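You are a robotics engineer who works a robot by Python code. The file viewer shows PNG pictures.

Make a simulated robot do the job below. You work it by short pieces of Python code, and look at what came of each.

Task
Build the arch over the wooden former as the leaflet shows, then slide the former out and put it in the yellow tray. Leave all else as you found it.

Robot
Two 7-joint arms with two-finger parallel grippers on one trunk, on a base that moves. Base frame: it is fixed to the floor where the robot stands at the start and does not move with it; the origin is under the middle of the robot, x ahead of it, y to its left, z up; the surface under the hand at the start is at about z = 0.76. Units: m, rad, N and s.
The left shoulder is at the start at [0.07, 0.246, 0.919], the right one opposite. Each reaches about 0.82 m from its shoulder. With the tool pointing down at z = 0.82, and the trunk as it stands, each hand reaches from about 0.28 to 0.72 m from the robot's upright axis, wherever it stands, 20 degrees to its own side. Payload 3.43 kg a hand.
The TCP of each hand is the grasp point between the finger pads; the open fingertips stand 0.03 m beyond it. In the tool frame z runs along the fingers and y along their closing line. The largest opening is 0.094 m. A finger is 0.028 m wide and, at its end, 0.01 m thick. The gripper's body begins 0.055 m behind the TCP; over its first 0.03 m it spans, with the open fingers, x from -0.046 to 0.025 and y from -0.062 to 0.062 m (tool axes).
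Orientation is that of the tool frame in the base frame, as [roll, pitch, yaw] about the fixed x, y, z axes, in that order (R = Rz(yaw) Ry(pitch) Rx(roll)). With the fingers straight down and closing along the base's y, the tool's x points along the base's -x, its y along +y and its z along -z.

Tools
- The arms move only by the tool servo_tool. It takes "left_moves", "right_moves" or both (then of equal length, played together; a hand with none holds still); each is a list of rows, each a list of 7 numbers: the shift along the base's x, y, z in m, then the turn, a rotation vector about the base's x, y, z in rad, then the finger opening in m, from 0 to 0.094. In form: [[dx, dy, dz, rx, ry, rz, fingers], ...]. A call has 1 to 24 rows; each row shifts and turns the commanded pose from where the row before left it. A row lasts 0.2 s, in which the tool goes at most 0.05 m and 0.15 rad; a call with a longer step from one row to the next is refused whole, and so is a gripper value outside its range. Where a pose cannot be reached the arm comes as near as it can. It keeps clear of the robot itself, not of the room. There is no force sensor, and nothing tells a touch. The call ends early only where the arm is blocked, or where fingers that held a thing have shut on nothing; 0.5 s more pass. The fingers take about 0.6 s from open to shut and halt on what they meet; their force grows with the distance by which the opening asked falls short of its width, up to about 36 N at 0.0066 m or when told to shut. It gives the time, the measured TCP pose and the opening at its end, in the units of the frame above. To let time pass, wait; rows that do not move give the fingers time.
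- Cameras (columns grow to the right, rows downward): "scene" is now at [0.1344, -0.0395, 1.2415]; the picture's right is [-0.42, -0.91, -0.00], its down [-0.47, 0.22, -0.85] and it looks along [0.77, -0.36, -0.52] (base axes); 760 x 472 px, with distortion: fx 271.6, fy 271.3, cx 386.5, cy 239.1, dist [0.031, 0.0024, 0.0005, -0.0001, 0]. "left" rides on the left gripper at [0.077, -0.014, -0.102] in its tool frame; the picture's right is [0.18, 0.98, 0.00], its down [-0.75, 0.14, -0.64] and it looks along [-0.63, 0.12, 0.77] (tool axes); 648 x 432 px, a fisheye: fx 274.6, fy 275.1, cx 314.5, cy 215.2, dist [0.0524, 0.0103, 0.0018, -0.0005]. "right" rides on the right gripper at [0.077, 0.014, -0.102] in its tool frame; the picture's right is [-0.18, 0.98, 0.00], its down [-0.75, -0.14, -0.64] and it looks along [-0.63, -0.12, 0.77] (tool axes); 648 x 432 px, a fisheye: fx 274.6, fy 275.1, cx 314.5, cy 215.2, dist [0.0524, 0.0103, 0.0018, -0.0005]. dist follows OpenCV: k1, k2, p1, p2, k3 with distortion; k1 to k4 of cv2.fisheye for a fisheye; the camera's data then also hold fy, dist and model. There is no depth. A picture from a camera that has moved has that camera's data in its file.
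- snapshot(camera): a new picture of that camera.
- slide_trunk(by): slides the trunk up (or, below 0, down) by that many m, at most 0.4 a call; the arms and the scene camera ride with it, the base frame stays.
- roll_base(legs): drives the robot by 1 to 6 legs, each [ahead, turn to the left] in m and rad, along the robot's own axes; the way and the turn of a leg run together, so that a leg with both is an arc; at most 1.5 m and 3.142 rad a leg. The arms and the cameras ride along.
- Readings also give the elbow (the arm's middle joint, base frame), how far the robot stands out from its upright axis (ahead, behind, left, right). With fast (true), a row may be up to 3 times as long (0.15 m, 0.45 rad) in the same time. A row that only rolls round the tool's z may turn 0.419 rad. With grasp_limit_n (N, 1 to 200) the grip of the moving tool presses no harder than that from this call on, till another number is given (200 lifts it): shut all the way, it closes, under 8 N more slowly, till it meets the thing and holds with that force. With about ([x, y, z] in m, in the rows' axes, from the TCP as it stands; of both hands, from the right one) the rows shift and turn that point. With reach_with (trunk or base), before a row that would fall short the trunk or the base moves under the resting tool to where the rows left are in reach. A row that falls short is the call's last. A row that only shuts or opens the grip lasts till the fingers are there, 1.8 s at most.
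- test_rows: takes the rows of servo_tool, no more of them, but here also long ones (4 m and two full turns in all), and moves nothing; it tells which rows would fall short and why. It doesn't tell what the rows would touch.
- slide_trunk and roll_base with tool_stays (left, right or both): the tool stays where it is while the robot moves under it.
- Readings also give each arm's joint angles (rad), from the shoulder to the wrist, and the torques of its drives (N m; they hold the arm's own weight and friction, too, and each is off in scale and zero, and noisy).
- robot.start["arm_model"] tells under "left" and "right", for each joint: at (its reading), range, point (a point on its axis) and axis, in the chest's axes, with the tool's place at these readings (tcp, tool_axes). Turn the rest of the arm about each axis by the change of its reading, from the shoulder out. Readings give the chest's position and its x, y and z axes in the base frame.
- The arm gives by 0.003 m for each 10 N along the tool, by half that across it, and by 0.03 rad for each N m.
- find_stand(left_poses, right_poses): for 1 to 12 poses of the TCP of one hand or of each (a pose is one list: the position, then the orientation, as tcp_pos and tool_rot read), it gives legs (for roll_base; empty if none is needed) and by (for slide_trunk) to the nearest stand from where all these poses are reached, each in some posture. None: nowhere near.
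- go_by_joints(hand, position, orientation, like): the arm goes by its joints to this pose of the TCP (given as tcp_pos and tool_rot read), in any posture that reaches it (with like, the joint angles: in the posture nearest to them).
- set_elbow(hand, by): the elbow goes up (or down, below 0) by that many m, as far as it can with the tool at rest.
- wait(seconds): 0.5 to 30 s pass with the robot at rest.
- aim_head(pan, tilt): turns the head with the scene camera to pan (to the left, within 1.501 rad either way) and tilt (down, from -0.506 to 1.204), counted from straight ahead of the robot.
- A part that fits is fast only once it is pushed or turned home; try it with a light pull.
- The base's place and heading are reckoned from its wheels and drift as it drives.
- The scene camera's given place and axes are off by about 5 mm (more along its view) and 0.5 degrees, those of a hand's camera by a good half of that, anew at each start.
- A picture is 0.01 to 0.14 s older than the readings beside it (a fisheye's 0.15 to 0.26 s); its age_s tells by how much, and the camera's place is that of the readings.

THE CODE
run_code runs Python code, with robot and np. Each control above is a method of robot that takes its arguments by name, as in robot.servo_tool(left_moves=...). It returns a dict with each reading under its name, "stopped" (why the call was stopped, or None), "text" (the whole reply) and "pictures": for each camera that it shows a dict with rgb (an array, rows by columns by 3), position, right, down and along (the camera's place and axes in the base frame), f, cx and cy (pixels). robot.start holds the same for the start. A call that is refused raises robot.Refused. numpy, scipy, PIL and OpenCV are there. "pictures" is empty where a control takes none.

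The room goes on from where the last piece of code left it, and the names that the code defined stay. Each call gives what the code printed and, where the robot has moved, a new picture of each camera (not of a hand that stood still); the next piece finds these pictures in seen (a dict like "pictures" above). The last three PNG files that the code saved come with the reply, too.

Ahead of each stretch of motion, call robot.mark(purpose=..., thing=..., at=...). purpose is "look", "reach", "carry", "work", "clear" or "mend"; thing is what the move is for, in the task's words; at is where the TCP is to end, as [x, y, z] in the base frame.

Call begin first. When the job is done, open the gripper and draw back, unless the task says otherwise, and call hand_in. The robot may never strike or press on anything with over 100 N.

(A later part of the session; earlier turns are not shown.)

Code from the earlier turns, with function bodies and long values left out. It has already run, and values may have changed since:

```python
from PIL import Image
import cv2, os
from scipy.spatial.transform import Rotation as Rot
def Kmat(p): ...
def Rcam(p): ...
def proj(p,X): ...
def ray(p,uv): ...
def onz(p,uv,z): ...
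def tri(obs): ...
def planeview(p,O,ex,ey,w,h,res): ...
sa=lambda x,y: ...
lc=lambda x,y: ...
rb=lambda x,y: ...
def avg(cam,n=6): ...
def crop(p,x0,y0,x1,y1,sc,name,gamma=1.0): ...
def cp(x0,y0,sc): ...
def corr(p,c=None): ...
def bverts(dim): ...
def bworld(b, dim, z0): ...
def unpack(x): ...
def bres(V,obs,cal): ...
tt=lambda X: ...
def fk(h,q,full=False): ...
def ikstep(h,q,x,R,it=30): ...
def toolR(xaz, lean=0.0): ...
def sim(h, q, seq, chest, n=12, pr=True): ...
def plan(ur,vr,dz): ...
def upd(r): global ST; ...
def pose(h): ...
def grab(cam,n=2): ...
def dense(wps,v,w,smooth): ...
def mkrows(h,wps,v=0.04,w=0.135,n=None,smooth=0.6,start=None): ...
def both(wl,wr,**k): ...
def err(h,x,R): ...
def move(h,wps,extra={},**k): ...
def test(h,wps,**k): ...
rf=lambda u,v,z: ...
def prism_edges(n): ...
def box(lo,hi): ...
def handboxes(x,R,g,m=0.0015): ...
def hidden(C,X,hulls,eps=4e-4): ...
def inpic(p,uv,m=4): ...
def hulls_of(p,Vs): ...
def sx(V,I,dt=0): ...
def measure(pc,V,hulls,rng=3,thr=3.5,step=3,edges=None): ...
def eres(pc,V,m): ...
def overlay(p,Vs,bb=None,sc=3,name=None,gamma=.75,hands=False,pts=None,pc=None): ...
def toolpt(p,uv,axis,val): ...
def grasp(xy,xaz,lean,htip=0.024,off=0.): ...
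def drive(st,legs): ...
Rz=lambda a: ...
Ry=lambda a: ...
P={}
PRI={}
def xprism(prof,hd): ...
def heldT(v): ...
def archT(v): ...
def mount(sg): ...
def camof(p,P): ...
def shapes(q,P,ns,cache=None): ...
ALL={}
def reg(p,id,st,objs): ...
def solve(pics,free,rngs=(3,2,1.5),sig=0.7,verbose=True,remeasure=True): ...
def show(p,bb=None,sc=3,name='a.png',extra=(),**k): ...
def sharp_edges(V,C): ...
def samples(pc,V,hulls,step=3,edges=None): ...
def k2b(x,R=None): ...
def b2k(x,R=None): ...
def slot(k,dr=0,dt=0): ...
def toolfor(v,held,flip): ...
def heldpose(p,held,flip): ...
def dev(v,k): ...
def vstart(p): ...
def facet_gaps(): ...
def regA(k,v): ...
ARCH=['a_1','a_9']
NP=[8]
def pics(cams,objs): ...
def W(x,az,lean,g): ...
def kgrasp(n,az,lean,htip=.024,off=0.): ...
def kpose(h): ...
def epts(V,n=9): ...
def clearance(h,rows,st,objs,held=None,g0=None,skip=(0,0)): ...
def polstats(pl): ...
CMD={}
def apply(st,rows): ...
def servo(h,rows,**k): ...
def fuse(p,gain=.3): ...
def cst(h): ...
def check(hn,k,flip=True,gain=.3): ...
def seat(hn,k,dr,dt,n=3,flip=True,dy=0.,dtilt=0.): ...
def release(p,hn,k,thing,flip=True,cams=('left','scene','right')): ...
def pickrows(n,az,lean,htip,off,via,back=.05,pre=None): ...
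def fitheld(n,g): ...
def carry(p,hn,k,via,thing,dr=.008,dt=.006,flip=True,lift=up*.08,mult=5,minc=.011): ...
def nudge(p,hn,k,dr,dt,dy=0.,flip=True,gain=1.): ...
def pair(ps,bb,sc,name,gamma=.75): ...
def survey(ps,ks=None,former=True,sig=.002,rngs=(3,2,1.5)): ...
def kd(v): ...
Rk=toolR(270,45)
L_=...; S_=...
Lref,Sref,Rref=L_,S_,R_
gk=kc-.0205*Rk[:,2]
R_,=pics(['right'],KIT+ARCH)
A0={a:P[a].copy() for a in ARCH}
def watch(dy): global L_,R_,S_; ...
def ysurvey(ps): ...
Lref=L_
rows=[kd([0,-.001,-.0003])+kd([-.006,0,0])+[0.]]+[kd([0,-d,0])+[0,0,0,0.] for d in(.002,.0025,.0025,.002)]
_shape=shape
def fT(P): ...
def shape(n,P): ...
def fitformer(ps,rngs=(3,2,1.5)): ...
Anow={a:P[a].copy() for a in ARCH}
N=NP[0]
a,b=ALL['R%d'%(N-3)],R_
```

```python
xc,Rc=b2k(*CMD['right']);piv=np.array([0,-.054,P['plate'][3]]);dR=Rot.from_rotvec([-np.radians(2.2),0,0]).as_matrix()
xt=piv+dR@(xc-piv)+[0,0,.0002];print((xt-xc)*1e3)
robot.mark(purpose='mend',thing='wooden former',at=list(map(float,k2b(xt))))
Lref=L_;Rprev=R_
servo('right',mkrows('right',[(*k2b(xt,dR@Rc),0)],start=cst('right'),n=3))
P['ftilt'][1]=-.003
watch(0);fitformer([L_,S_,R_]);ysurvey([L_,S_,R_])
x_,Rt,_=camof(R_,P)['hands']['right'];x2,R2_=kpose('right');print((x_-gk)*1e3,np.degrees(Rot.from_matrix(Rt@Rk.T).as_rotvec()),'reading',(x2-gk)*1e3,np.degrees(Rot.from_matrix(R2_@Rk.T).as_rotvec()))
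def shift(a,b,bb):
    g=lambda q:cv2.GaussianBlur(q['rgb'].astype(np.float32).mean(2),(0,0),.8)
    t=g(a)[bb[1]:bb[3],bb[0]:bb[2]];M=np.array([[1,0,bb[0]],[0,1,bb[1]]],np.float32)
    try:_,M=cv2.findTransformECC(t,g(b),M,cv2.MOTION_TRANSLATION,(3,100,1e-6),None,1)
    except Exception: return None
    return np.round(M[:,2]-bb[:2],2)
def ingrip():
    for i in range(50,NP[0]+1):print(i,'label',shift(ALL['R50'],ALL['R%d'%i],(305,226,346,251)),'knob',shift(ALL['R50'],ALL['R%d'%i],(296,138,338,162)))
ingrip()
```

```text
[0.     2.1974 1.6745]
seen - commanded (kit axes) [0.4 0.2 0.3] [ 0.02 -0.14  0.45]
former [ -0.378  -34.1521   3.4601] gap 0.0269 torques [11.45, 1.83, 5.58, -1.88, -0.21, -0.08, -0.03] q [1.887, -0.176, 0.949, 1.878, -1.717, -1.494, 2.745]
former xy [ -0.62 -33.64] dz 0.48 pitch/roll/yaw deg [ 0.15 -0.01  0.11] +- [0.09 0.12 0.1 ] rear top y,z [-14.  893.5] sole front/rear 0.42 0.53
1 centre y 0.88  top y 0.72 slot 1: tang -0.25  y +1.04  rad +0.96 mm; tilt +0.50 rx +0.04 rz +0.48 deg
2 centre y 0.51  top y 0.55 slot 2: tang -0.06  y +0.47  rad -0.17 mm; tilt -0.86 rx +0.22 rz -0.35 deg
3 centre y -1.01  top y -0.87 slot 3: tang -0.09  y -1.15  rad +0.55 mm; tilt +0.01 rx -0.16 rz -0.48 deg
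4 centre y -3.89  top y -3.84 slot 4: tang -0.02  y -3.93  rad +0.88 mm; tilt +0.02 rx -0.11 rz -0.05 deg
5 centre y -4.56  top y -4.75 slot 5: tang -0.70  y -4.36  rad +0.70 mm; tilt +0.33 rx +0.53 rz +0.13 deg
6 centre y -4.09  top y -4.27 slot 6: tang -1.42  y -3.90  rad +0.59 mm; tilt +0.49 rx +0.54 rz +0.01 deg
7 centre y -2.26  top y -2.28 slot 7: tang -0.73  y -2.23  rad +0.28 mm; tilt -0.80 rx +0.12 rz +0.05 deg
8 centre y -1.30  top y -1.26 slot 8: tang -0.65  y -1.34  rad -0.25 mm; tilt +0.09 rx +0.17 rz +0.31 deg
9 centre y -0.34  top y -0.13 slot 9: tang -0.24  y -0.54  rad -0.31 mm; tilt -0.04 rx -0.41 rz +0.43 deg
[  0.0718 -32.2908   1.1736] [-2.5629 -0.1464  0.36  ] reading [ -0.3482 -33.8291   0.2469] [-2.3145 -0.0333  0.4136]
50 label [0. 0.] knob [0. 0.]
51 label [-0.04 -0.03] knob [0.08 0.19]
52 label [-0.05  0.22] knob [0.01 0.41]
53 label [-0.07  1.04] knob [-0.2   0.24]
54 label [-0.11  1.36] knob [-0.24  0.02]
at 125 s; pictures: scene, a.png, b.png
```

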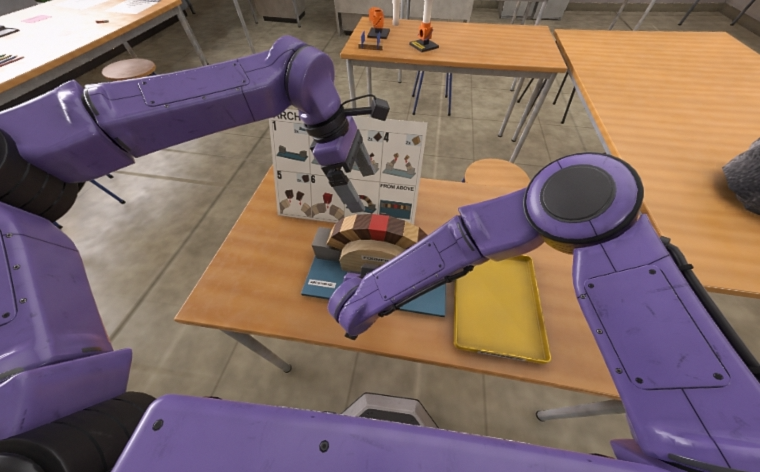

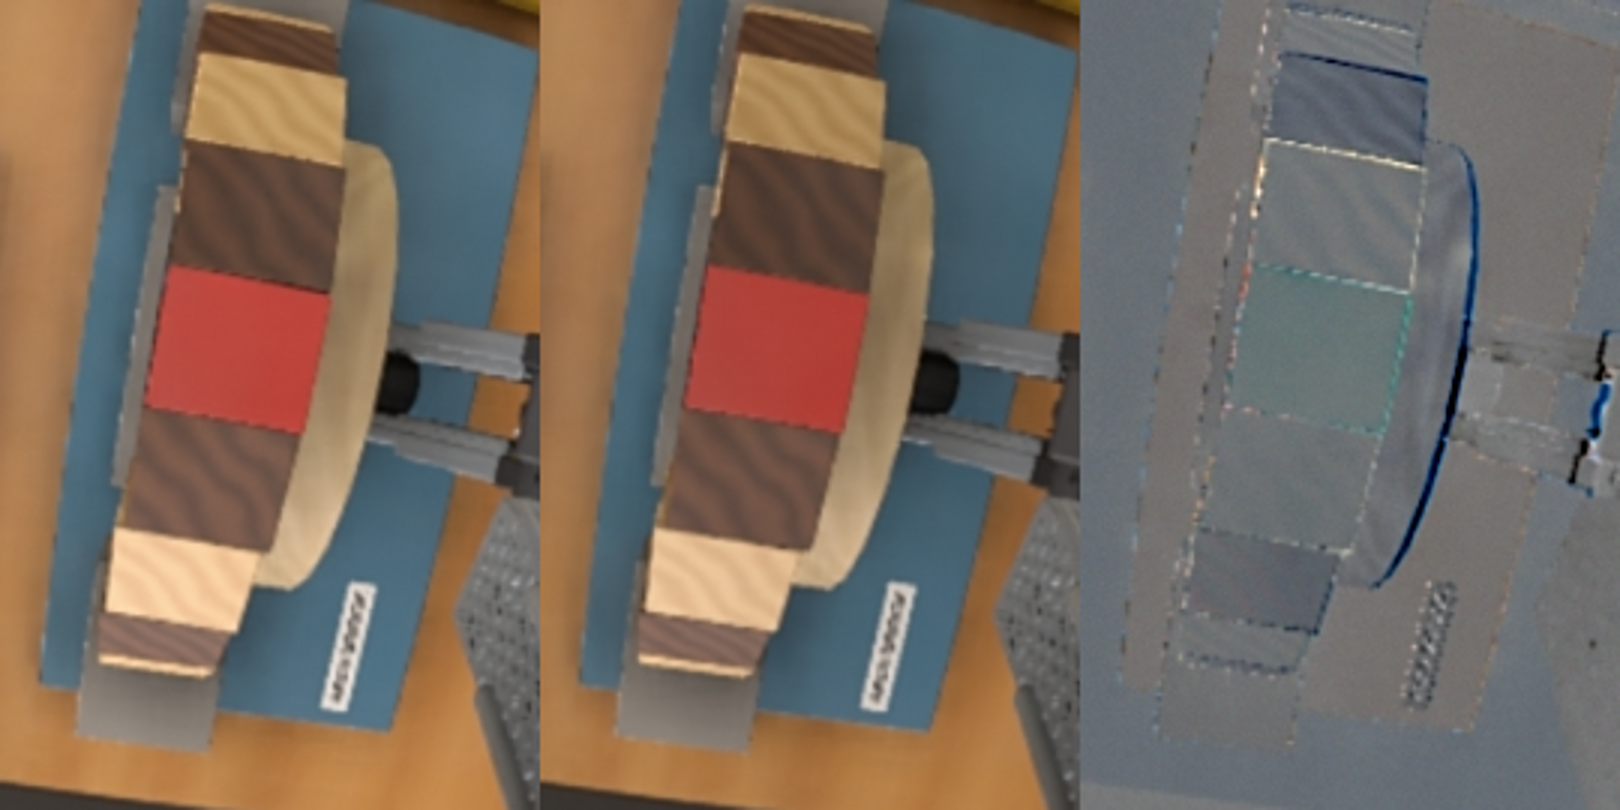

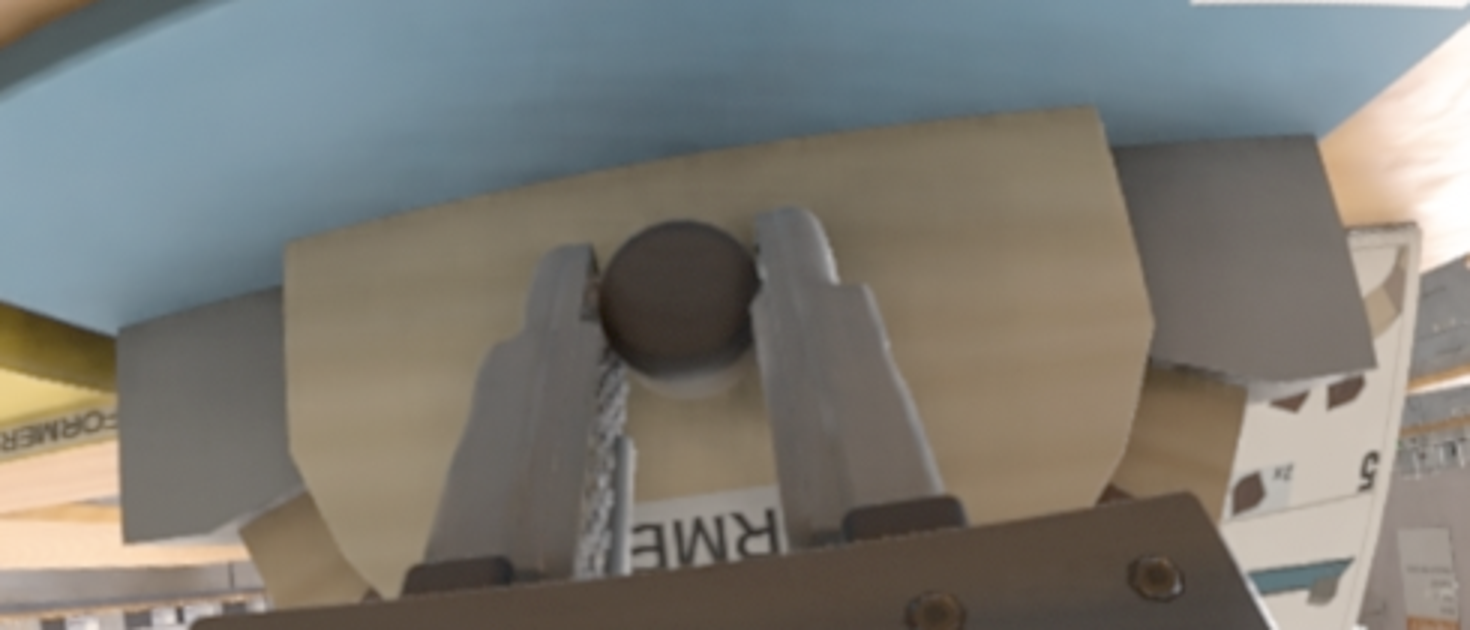

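```python
def pull(steps,dz=0.,rot=0.):
    xc,Rc=b2k(*CMD['right']);rows=[];n=len(steps);kn=Rc@[0,0,.022]
    for i,d in enumerate(steps):
        rv=np.array([-np.radians(rot)/n,0,0]);dx=np.array([0,-d,dz if i==0 else 0])-np.cross(rv,kn)
        rows.append(kd(dx)+kd(rv)+[0.])
    servo('right',rows);watch(-sum(steps));fitformer([L_,S_,R_]);ysurvey([L_,S_,R_])
    x_,Rt,_=camof(R_,P)['hands']['right'];print((x_-gk)*1e3,np.degrees(Rot.from_matrix(Rt@Rk.T).as_rotvec()))
robot.mark(purpose='work',thing='wooden former',at=list(map(float,k2b(gk+[0,-.075,0]))))
Lref=L_;pull([.001,.002,.002,.001],dz=.0003,rot=.5)
```

```text
seen - commanded (kit axes) [-0.2  0.9 -0.5] [ 0.26 -0.28  0.14]
former [ -0.6306 -38.8753  -1.8391] gap 0.0269 torques [10.94, 0.89, 6.13, -1.96, -0.23, -0.06, 0.05] q [1.89, -0.183, 0.955, 1.885, -1.7, -1.501, 2.754]
former xy [ -0.65 -39.32] dz 0.42 pitch/roll/yaw deg [-0.45 -0.03 -0.18] +- [0.09 0.12 0.1 ] rear top y,z [-18.4 893.2] sole front/rear 0.57 0.26
1 centre y 0.35  top y 0.17 slot 1: tang -0.17  y +0.52  rad +1.04 mm; tilt +0.52 rx -0.04 rz +0.56 deg
2 centre y 0.24  top y 0.31 slot 2: tang -0.07  y +0.17  rad -0.19 mm; tilt -0.87 rx +0.24 rz -0.46 deg
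3 centre y -1.07  top y -0.98 slot 3: tang -0.10  y -1.15  rad +0.57 mm; tilt +0.02 rx -0.12 rz -0.26 deg
4 centre y -4.14  top y -4.13 slot 4: tang -0.05  y -4.16  rad +0.86 mm; tilt +0.02 rx -0.05 rz +0.02 deg
5 centre y -4.82  top y -5.02 slot 5: tang -0.67  y -4.61  rad +0.70 mm; tilt +0.32 rx +0.58 rz +0.10 deg
6 centre y -4.31  top y -4.50 slot 6: tang -1.37  y -4.12  rad +0.62 mm; tilt +0.50 rx +0.57 rz +0.03 deg
7 centre y -2.46  top y -2.51 slot 7: tang -0.72  y -2.40  rad +0.39 mm; tilt -0.80 rx +0.15 rz -0.04 deg
8 centre y -1.65  top y -1.65 slot 8: tang -0.67  y -1.66  rad -0.15 mm; tilt +0.09 rx +0.14 rz +0.14 deg
9 centre y -0.76  top y -0.58 slot 9: tang -0.22  y -0.93  rad -0.18 mm; tilt -0.04 rx -0.43 rz +0.32 deg
[ -0.232  -37.77     0.9434] [-2.8079 -0.2864  0.1315]
at 126 s; pictures: scene, right, a.png, b.png
```

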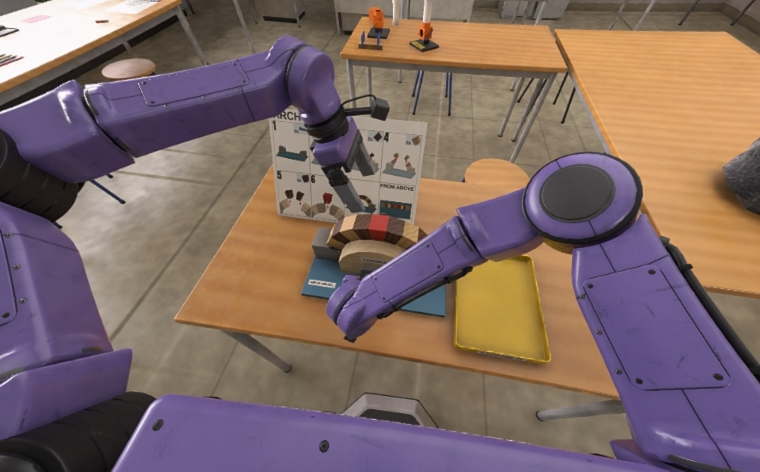

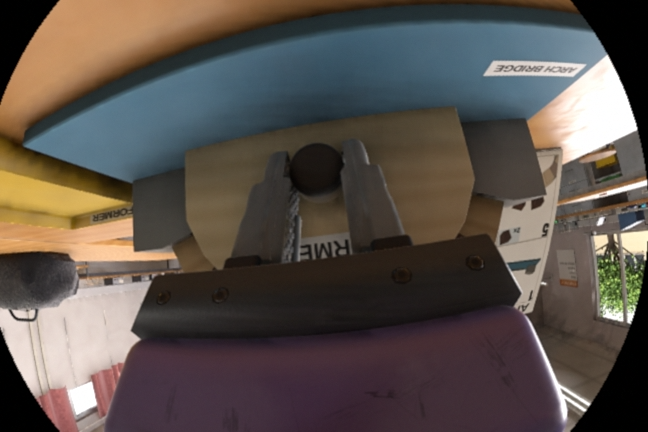

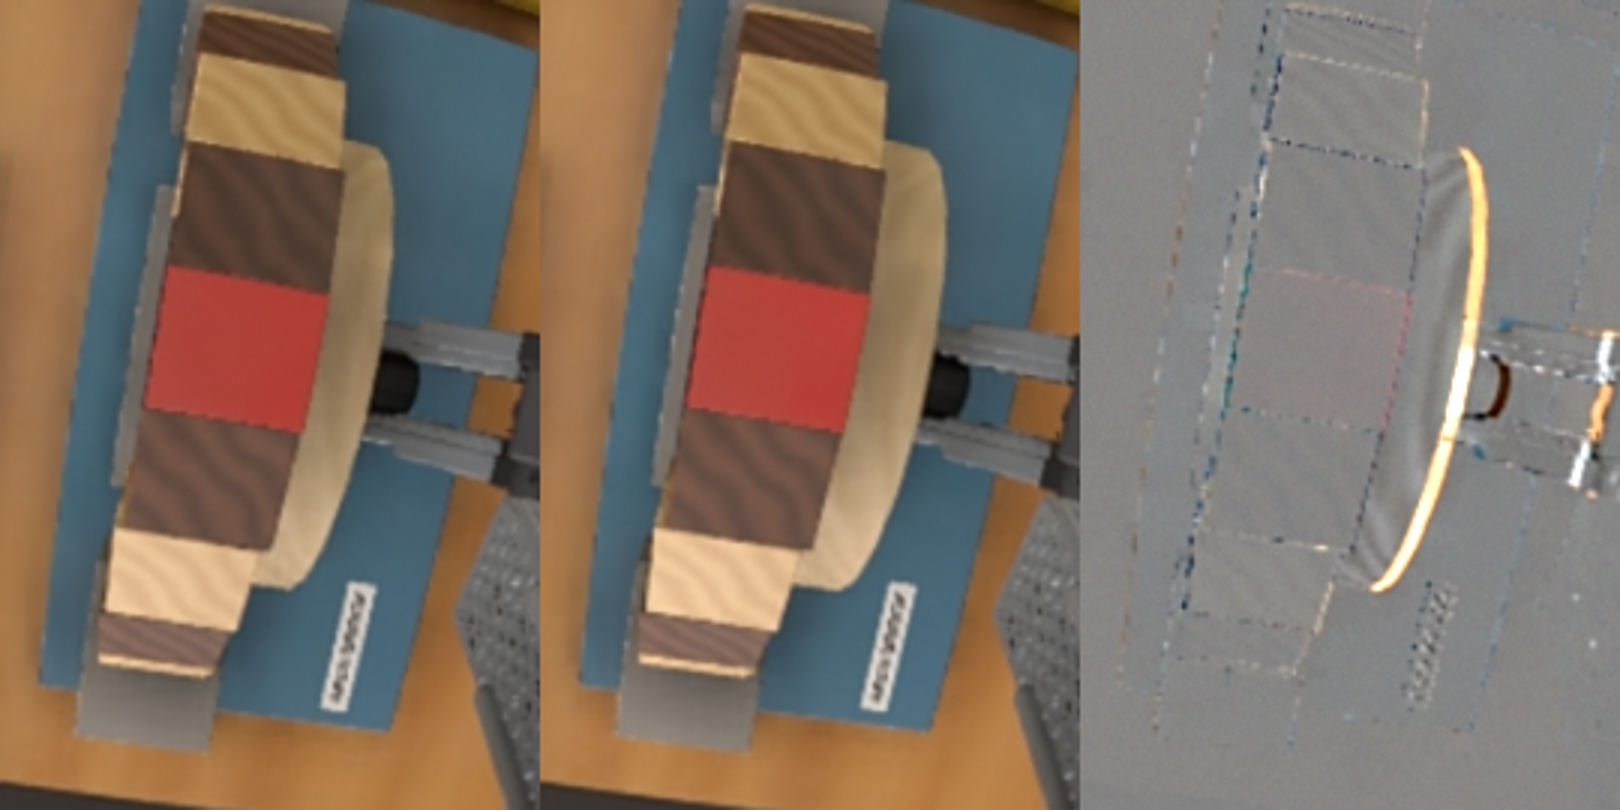

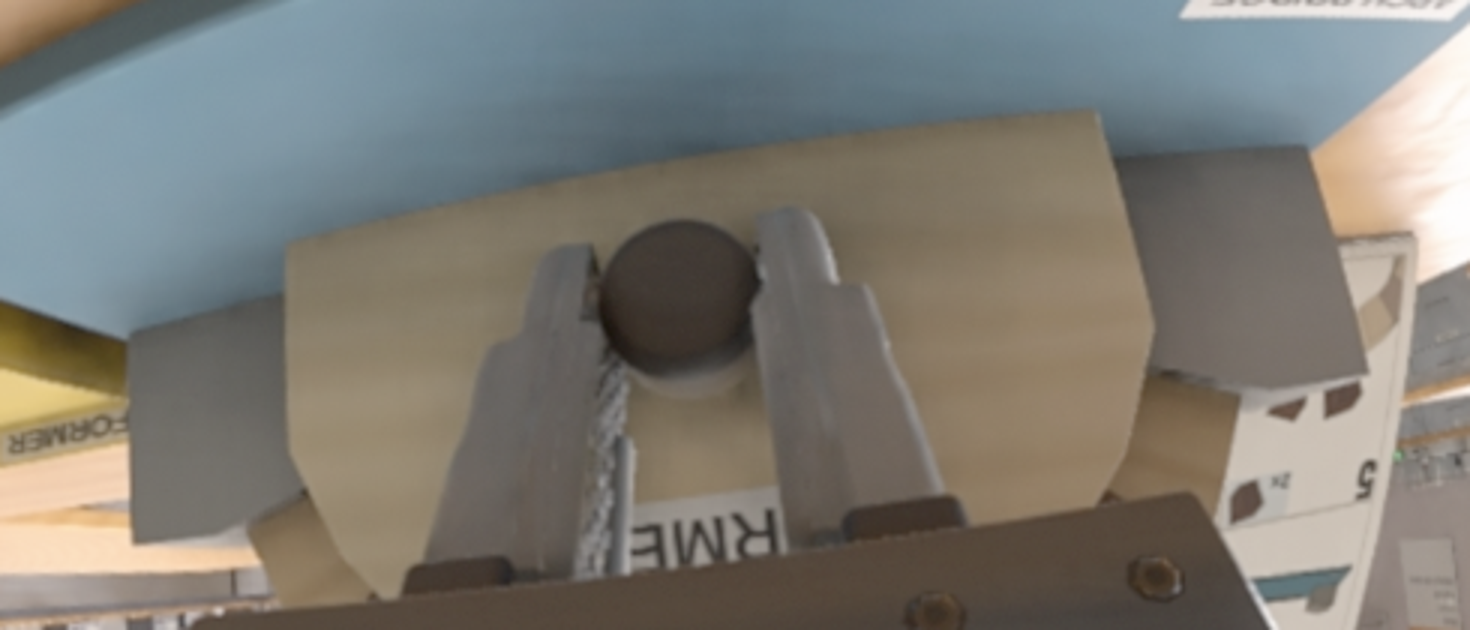

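```python
Lref=L_
steps=[.001,.002,.002,.002,.002,.002,.003,.005,.008,.008,.005]
print(robot.test_rows(right_moves=[kd([0,-d,0])+[0,0,0,0.] for d in steps])['text'])
pull(steps,dz=0,rot=1.1)
crop(S_,295,195,465,310,8,'c.png',.8)
```

```text
every row is in reach
seen - commanded (kit axes) [ 0.7  1.  -0.1] [0.04 0.03 0.22]
former [  0.0407 -79.3442  -0.3628] gap 0.0269 torques [10.27, 2.63, 6.14, -2.08, -0.11, -0.31, 0.04] q [1.915, -0.216, 0.984, 1.967, -1.646, -1.548, 2.85]
former xy [  0.07 -78.83] dz 0.67 pitch/roll/yaw deg [-0.03 -0.01  0.03] +- [0.09 0.09 0.09] rear top y,z [-58.8 893.6] sole front/rear 0.68 0.67
1 centre y 0.72  top y 0.54 slot 1: tang -0.17  y +0.89  rad +1.13 mm; tilt +0.51 rx +0.01 rz +0.55 deg
2 centre y 0.23  top y 0.28 slot 2: tang -0.08  y +0.19  rad -0.13 mm; tilt -0.87 rx +0.23 rz -0.37 deg
3 centre y -1.21  top y -1.15 slot 3: tang -0.03  y -1.26  rad +0.67 mm; tilt +0.03 rx -0.02 rz -0.26 deg
4 centre y -3.88  top y -3.86 slot 4: tang -0.06  y -3.91  rad +0.91 mm; tilt +0.02 rx -0.10 rz +0.12 deg
5 centre y -4.79  top y -5.00 slot 5: tang -0.65  y -4.59  rad +0.69 mm; tilt +0.32 rx +0.57 rz +0.04 deg
6 centre y -4.29  top y -4.49 slot 6: tang -1.33  y -4.09  rad +0.63 mm; tilt +0.52 rx +0.58 rz +0.02 deg
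7 centre y -2.60  top y -2.67 slot 7: tang -0.72  y -2.53  rad +0.40 mm; tilt -0.79 rx +0.21 rz -0.05 deg
8 centre y -0.40  top y -0.31 slot 8: tang -0.65  y -0.48  rad -0.16 mm; tilt +0.09 rx +0.07 rz +0.38 deg
9 centre y 0.15  top y 0.28 slot 9: tang -0.15  y +0.02  rad -0.18 mm; tilt -0.02 rx -0.37 rz +0.23 deg
[  0.7872 -77.0801   1.7959] [-4.1241  0.007   0.2874]
at 129 s; pictures: scene, right, a.png, b.png, c.png
```

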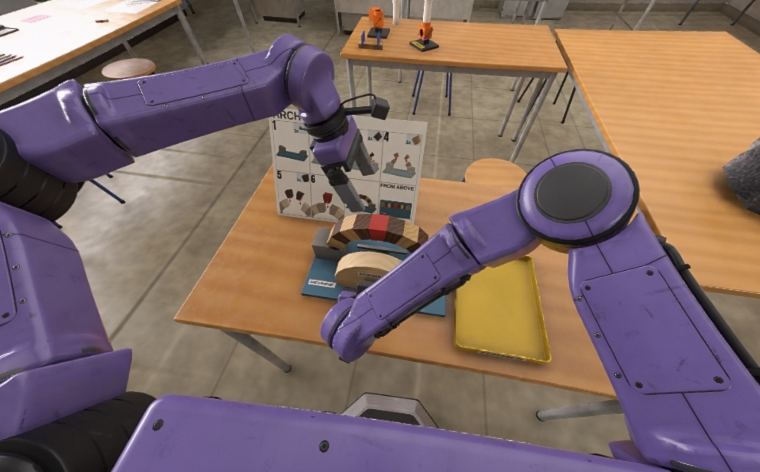

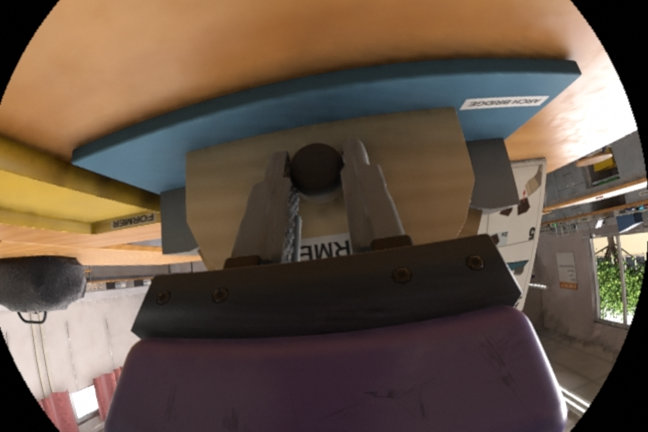

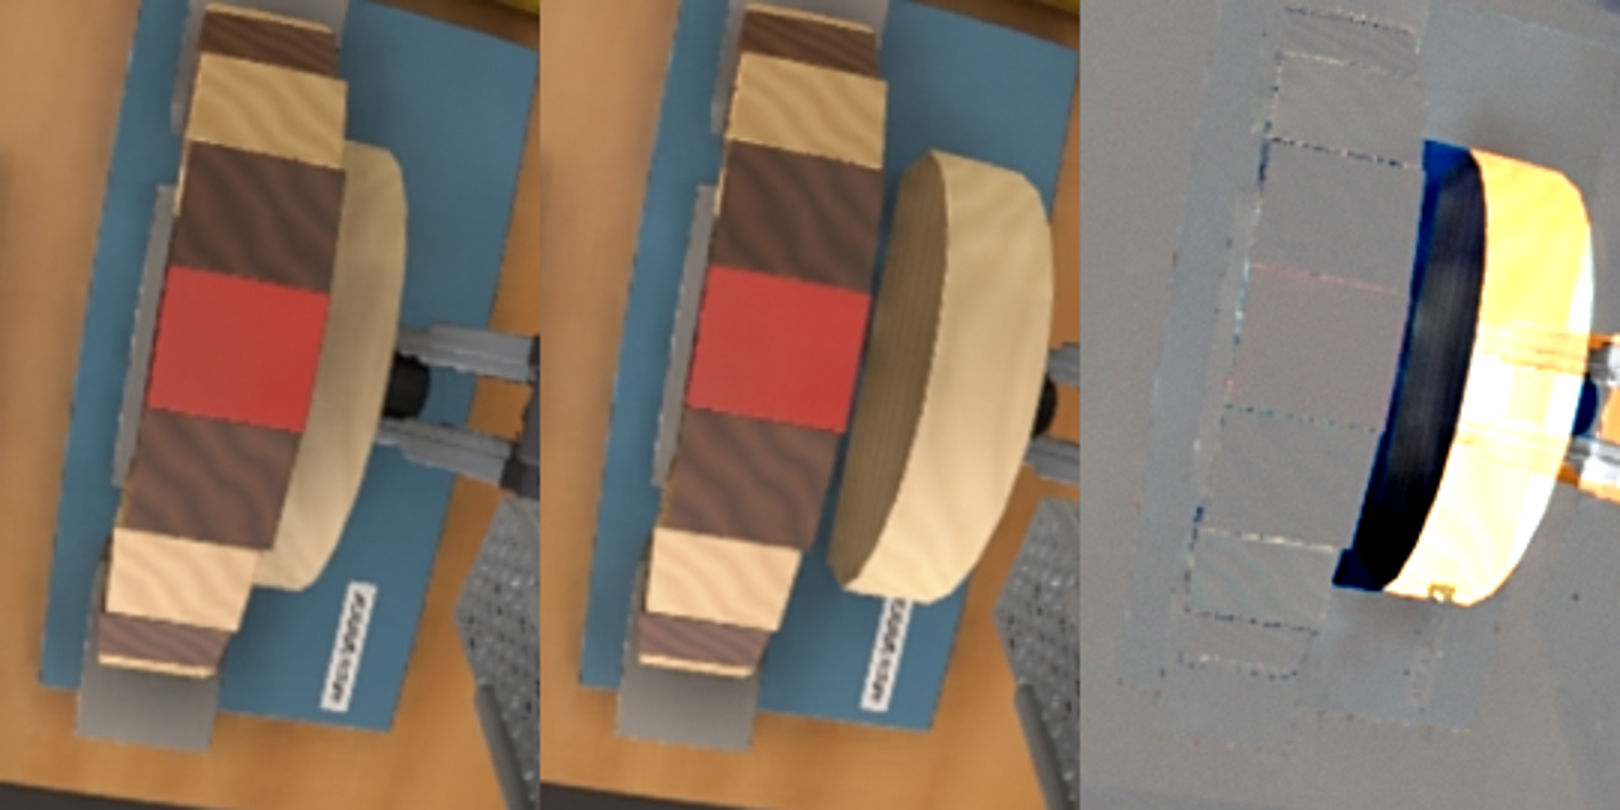

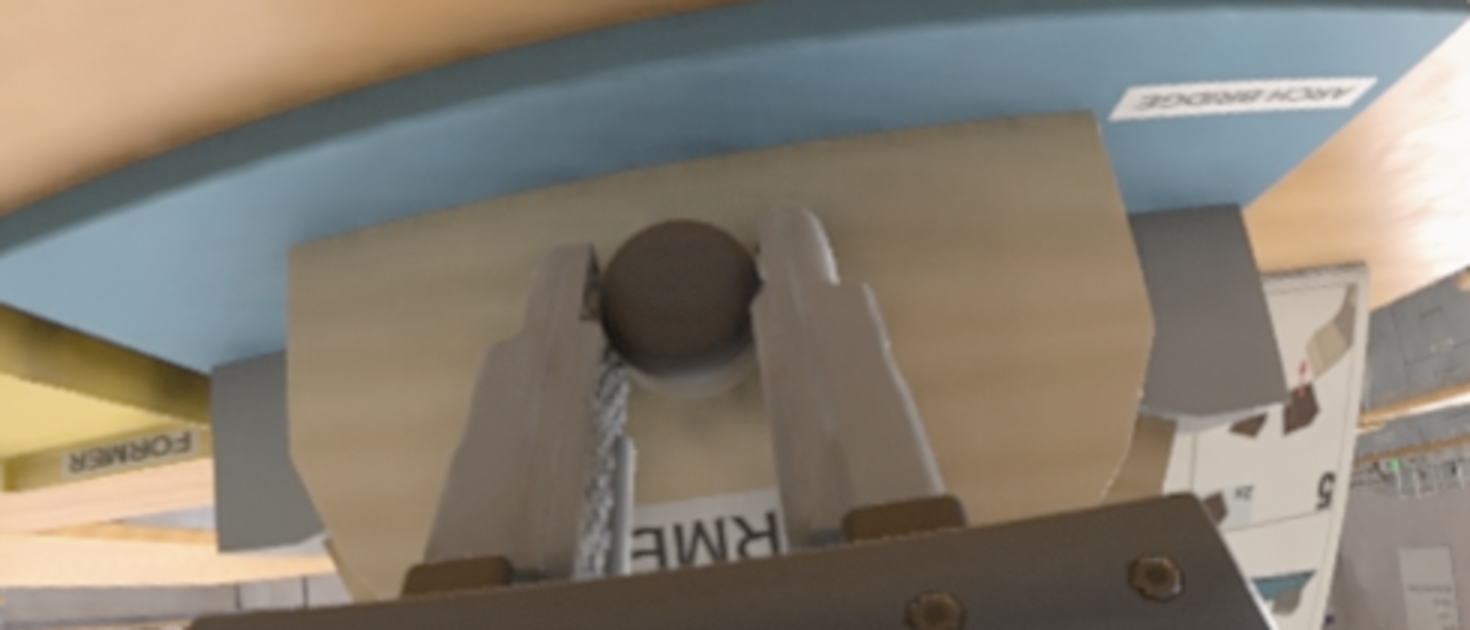

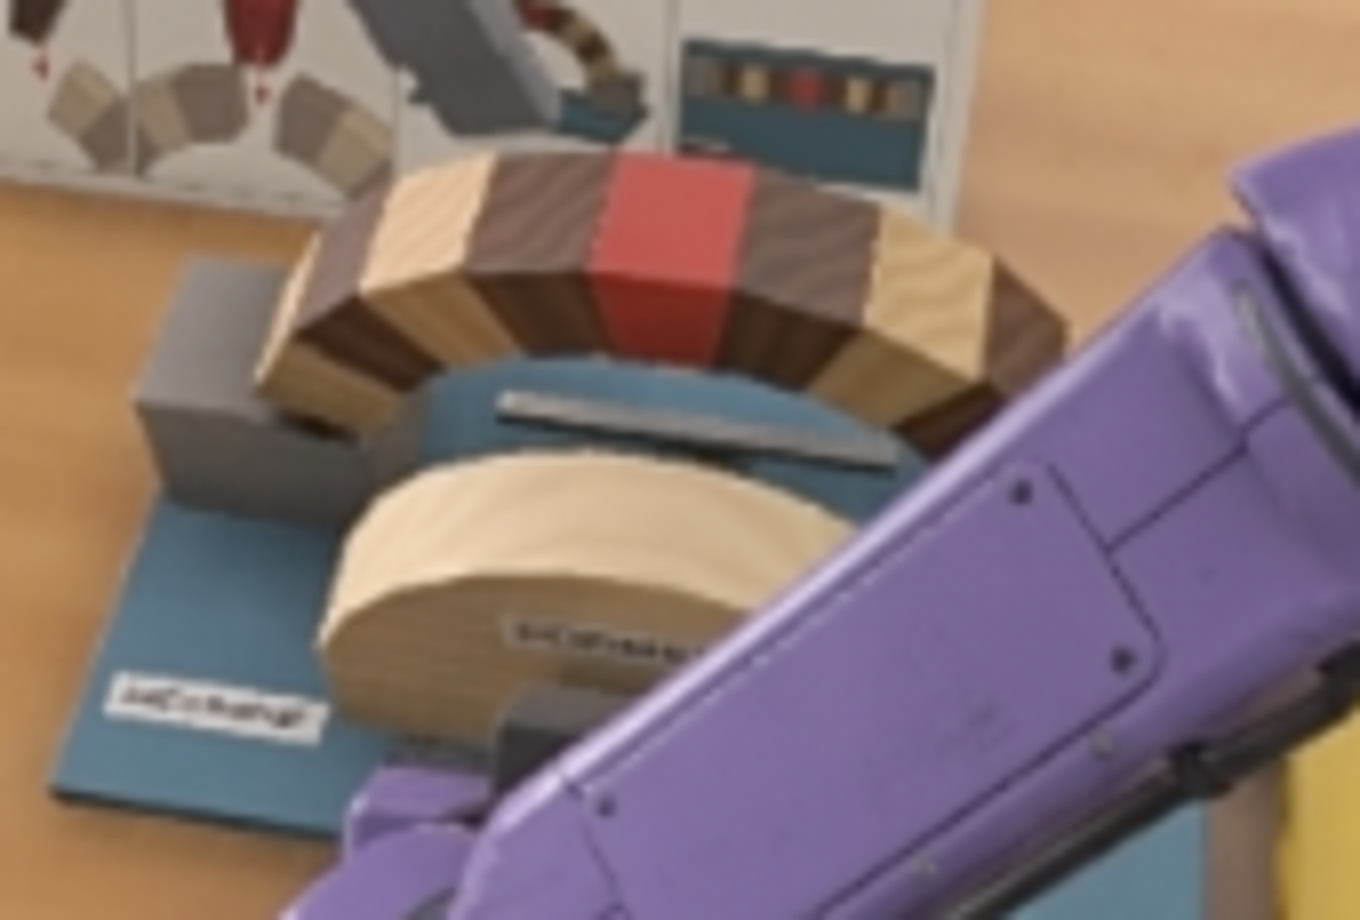

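```python
import inspect
print(kpose('right'), kpose('left'))
print({k:(v if k in('fpose','ftilt') else type(v)) for k,v in P.items()})
from PIL import Image
ims={}
for c in ['scene','left','right']:
    r=robot.snapshot(camera=c)
    ims[c]=r['pictures'][c]
    Image.fromarray(ims[c]['rgb']).resize((ims[c]['rgb'].shape[1]*2,ims[c]['rgb'].shape[0]*2),Image.LANCZOS).save(f'/tmp/{c}.png')
```

```text
(array([-0.0005, -0.1359,  0.8323]), array([[ 0.0043, -1.    , -0.0043],
       [-0.759 , -0.006 ,  0.6511],
       [-0.6511,  0.0004, -0.759 ]])) (array([-0.0414, -0.0003,  1.0494]), array([[ 0.9404,  0.0014,  0.3401],
       [ 0.0008, -1.    ,  0.0019],
       [ 0.3401, -0.0015, -0.9404]]))
{'cal_scene': <class 'numpy.ndarray'>, 'cal_left': <class 'numpy.ndarray'>, 'cal_right': <class 'numpy.ndarray'>, 'st0': <class 'numpy.ndarray'>, 'st1': <class 'numpy.ndarray'>, 'st2': <class 'numpy.ndarray'>, 'z0': <class 'numpy.ndarray'>, 'dim': <class 'numpy.ndarray'>, 'plate': <class 'numpy.ndarray'>, 'ab': <class 'numpy.ndarray'>, 'fpose': array([ 0.0001, -0.0788,  0.0006]), 'fdim': <class 'numpy.ndarray'>, 'knob': <class 'numpy.ndarray'>, 'b_L1': <class 'numpy.ndarray'>, 'b_D1': <class 'numpy.ndarray'>, 'b_D2': <class 'numpy.ndarray'>, 'b_L2': <class 'numpy.ndarray'>, 'b_L3': <class 'numpy.ndarray'>, 'b_D3': <class 'numpy.ndarray'>, 'b_K': <class 'numpy.ndarray'>, 'b_D4': <class 'numpy.ndarray'>, 'b_L4': <class 'numpy.ndarray'>, 'held_left0': <class 'numpy.ndarray'>, 'held_right0': <class 'numpy.ndarray'>, 'e_S0': <class 'numpy.ndarray'>, 'e_R0': <class 'numpy.ndarray'>, 'e_L0': <class 'numpy.ndarray'>, 'e_S1': <class 'numpy.ndarray'>, 'e_R1': <class 'numpy.ndarray'>, 'e_L1': <class 'numpy.ndarray'>, 'e_R2': <class 'numpy.ndarray'>, 'e_L2': <class 'numpy.ndarray'>, 'e_R3': <class 'numpy.ndarray'>,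 'e_L3': <class 'numpy.ndarray'>, 'e_S4': <class 'numpy.ndarray'>, 'e_R4': <class 'numpy.ndarray'>, 'e_L4': <class 'numpy.ndarray'>, 'e_S5': <class 'numpy.ndarray'>, 'e_R5': <class 'numpy.ndarray'>, 'e_L5': <class 'numpy.ndarray'>, 'e_S6': <class 'numpy.ndarray'>, 'e_R6': <class 'numpy.ndarray'>, 'e_L6': <class 'numpy.ndarray'>, 'e_S7': <class 'numpy.ndarray'>, 'e_R7': <class 'numpy.ndarray'>, 'e_L7': <class 'numpy.ndarray'>, 'e_S8': <class 'numpy.ndarray'>, 'e_R8': <class 'numpy.ndarray'>, 'e_L8': <class 'numpy.ndarray'>, 'a_1': <class 'numpy.ndarray'>, 'a_9': <class 'numpy.ndarray'>, 'e_S9': <class 'numpy.ndarray'>, 'e_R9': <class 'numpy.ndarray'>, 'e_L9': <class 'numpy.ndarray'>, 'held_left_D3': <class 'numpy.ndarray'>, 'e_L10': <class 'numpy.ndarray'>, 'e_S11': <class 'numpy.ndarray'>, 'e_R11': <class 'numpy.ndarray'>, 'e_L12': <class 'numpy.ndarray'>, 'e_L13': <class 'numpy.ndarray'>, 'e_L14': <class 'numpy.ndarray'>, 'a_2': <class 'numpy.ndarray'>, 'e_L15': <class 'numpy.ndarray'>, 'e_S15': <class 'numpy.ndarray'>, 'e_R15': <class 'numpy.ndarray'>, 'held_left_D4': <class 'numpy.ndarray'>, 'e_L16': <class 'numpy.ndarray'>, 'e_L17': <class 'numpy.ndarray'>, 'e_L18': <class 'numpy.ndarray'>, 'a_8': <class 'numpy.ndarray'>, 'e_L19': <class 'numpy.ndarray'>, 'e_S19': <class 'numpy.ndarray'>, 'e_R19': <class 'numpy.ndarray'>, 'held_left_L2': <class 'numpy.ndarray'>, 'e_L20': <class 'numpy.ndarray'>, 'e_L21': <class 'numpy.ndarray'>, 'e_L22': <class 'numpy.ndarray'>, 'e_L23': <class 'numpy.ndarray'>, 'a_3': <class 'numpy.ndarray'>, 'e_L24': <class 'numpy.ndarray'>, 'e_S24': <class 'numpy.ndarray'>, 'e_R24': <class 'numpy.ndarray'>, 'held_left_L3': <class 'numpy.ndarray'>, 'e_L25': <class 'numpy.ndarray'>, 'e_S26': <class 'numpy.ndarray'>, 'e_R26': <class 'numpy.ndarray'>,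 'e_L27': <class 'numpy.ndarray'>, 'e_L28': <class 'numpy.ndarray'>, 'a_7': <class 'numpy.ndarray'>, 'e_L29': <class 'numpy.ndarray'>, 'e_S29': <class 'numpy.ndarray'>, 'e_R29': <class 'numpy.ndarray'>, 'held_left_D2': <class 'numpy.ndarray'>, 'e_L30': <class 'numpy.ndarray'>, 'e_S31': <class 'numpy.ndarray'>, 'e_R31': <class 'numpy.ndarray'>, 'e_L32': <class 'numpy.ndarray'>, 'e_L33': <class 'numpy.ndarray'>, 'a_4': <class 'numpy.ndarray'>, 'e_L34': <class 'numpy.ndarray'>, 'e_S34': <class 'numpy.ndarray'>, 'e_R34': <class 'numpy.ndarray'>, 'held_left_D1': <class 'numpy.ndarray'>, 'e_L35': <class 'numpy.ndarray'>, 'e_S36': <class 'numpy.ndarray'>, 'e_R36': <class 'numpy.ndarray'>, 'e_L37': <class 'numpy.ndarray'>, 'e_L38': <class 'numpy.ndarray'>, 'a_6': <class 'numpy.ndarray'>, 'e_L39': <class 'numpy.ndarray'>, 'e_S39': <class 'numpy.ndarray'>, 'e_R39': <class 'numpy.ndarray'>, 'held_left_K': <class 'numpy.ndarray'>, 'e_L40': <class 'numpy.ndarray'>, 'e_S41': <class 'numpy.ndarray'>, 'e_R41': <class 'numpy.ndarray'>, 'e_L42': <class 'numpy.ndarray'>, 'e_L43': <class 'numpy.ndarray'>, 'e_S44': <class 'numpy.ndarray'>, 'e_R44': <class 'numpy.ndarray'>, 'e_L45': <class 'numpy.ndarray'>, 'e_S46': <class 'numpy.ndarray'>, 'e_R46': <class 'numpy.ndarray'>, 'a_5': <class 'numpy.ndarray'>, 'e_L47': <class 'numpy.ndarray'>, 'e_S47': <class 'numpy.ndarray'>, 'e_R47': <class 'numpy.ndarray'>, 'e_L48': <class 'numpy.ndarray'>, 'e_S48': <class 'numpy.ndarray'>, 'e_R48': <class 'numpy.ndarray'>, 'e_R49': <class 'numpy.ndarray'>, 'e_L50': <class 'numpy.ndarray'>, 'e_S50': <class 'numpy.ndarray'>, 'e_R50': <class 'numpy.ndarray'>, 'e_L51': <class 'numpy.ndarray'>, 'e_S51': <class 'numpy.ndarray'>, 'e_R51': <class 'numpy.ndarray'>, 'e_L52': <class 'numpy.ndarray'>, 'e_S52': <class 'numpy.ndarray'>,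 'e_R52': <class 'numpy.ndarray'>, 'e_L53': <class 'numpy.ndarray'>, 'e_S53': <class 'numpy.ndarray'>, 'e_R53': <class 'numpy.ndarray'>, 'ftilt': array([ 0.0007, -0.0005, -0.0001]), 'e_L54': <class 'numpy.ndarray'>, 'e_S54': <class 'numpy.ndarray'>, 'e_R54': <class 'numpy.ndarray'>, 'e_L55': <class 'numpy.ndarray'>, 'e_S55': <class 'numpy.ndarray'>, 'e_R55': <class 'numpy.ndarray'>, 'e_L56': <class 'numpy.ndarray'>, 'e_S56': <class 'numpy.ndarray'>, 'e_R56': <class 'numpy.ndarray'>}
at 129 s; pictures: scene.png, left.png, right.png
```

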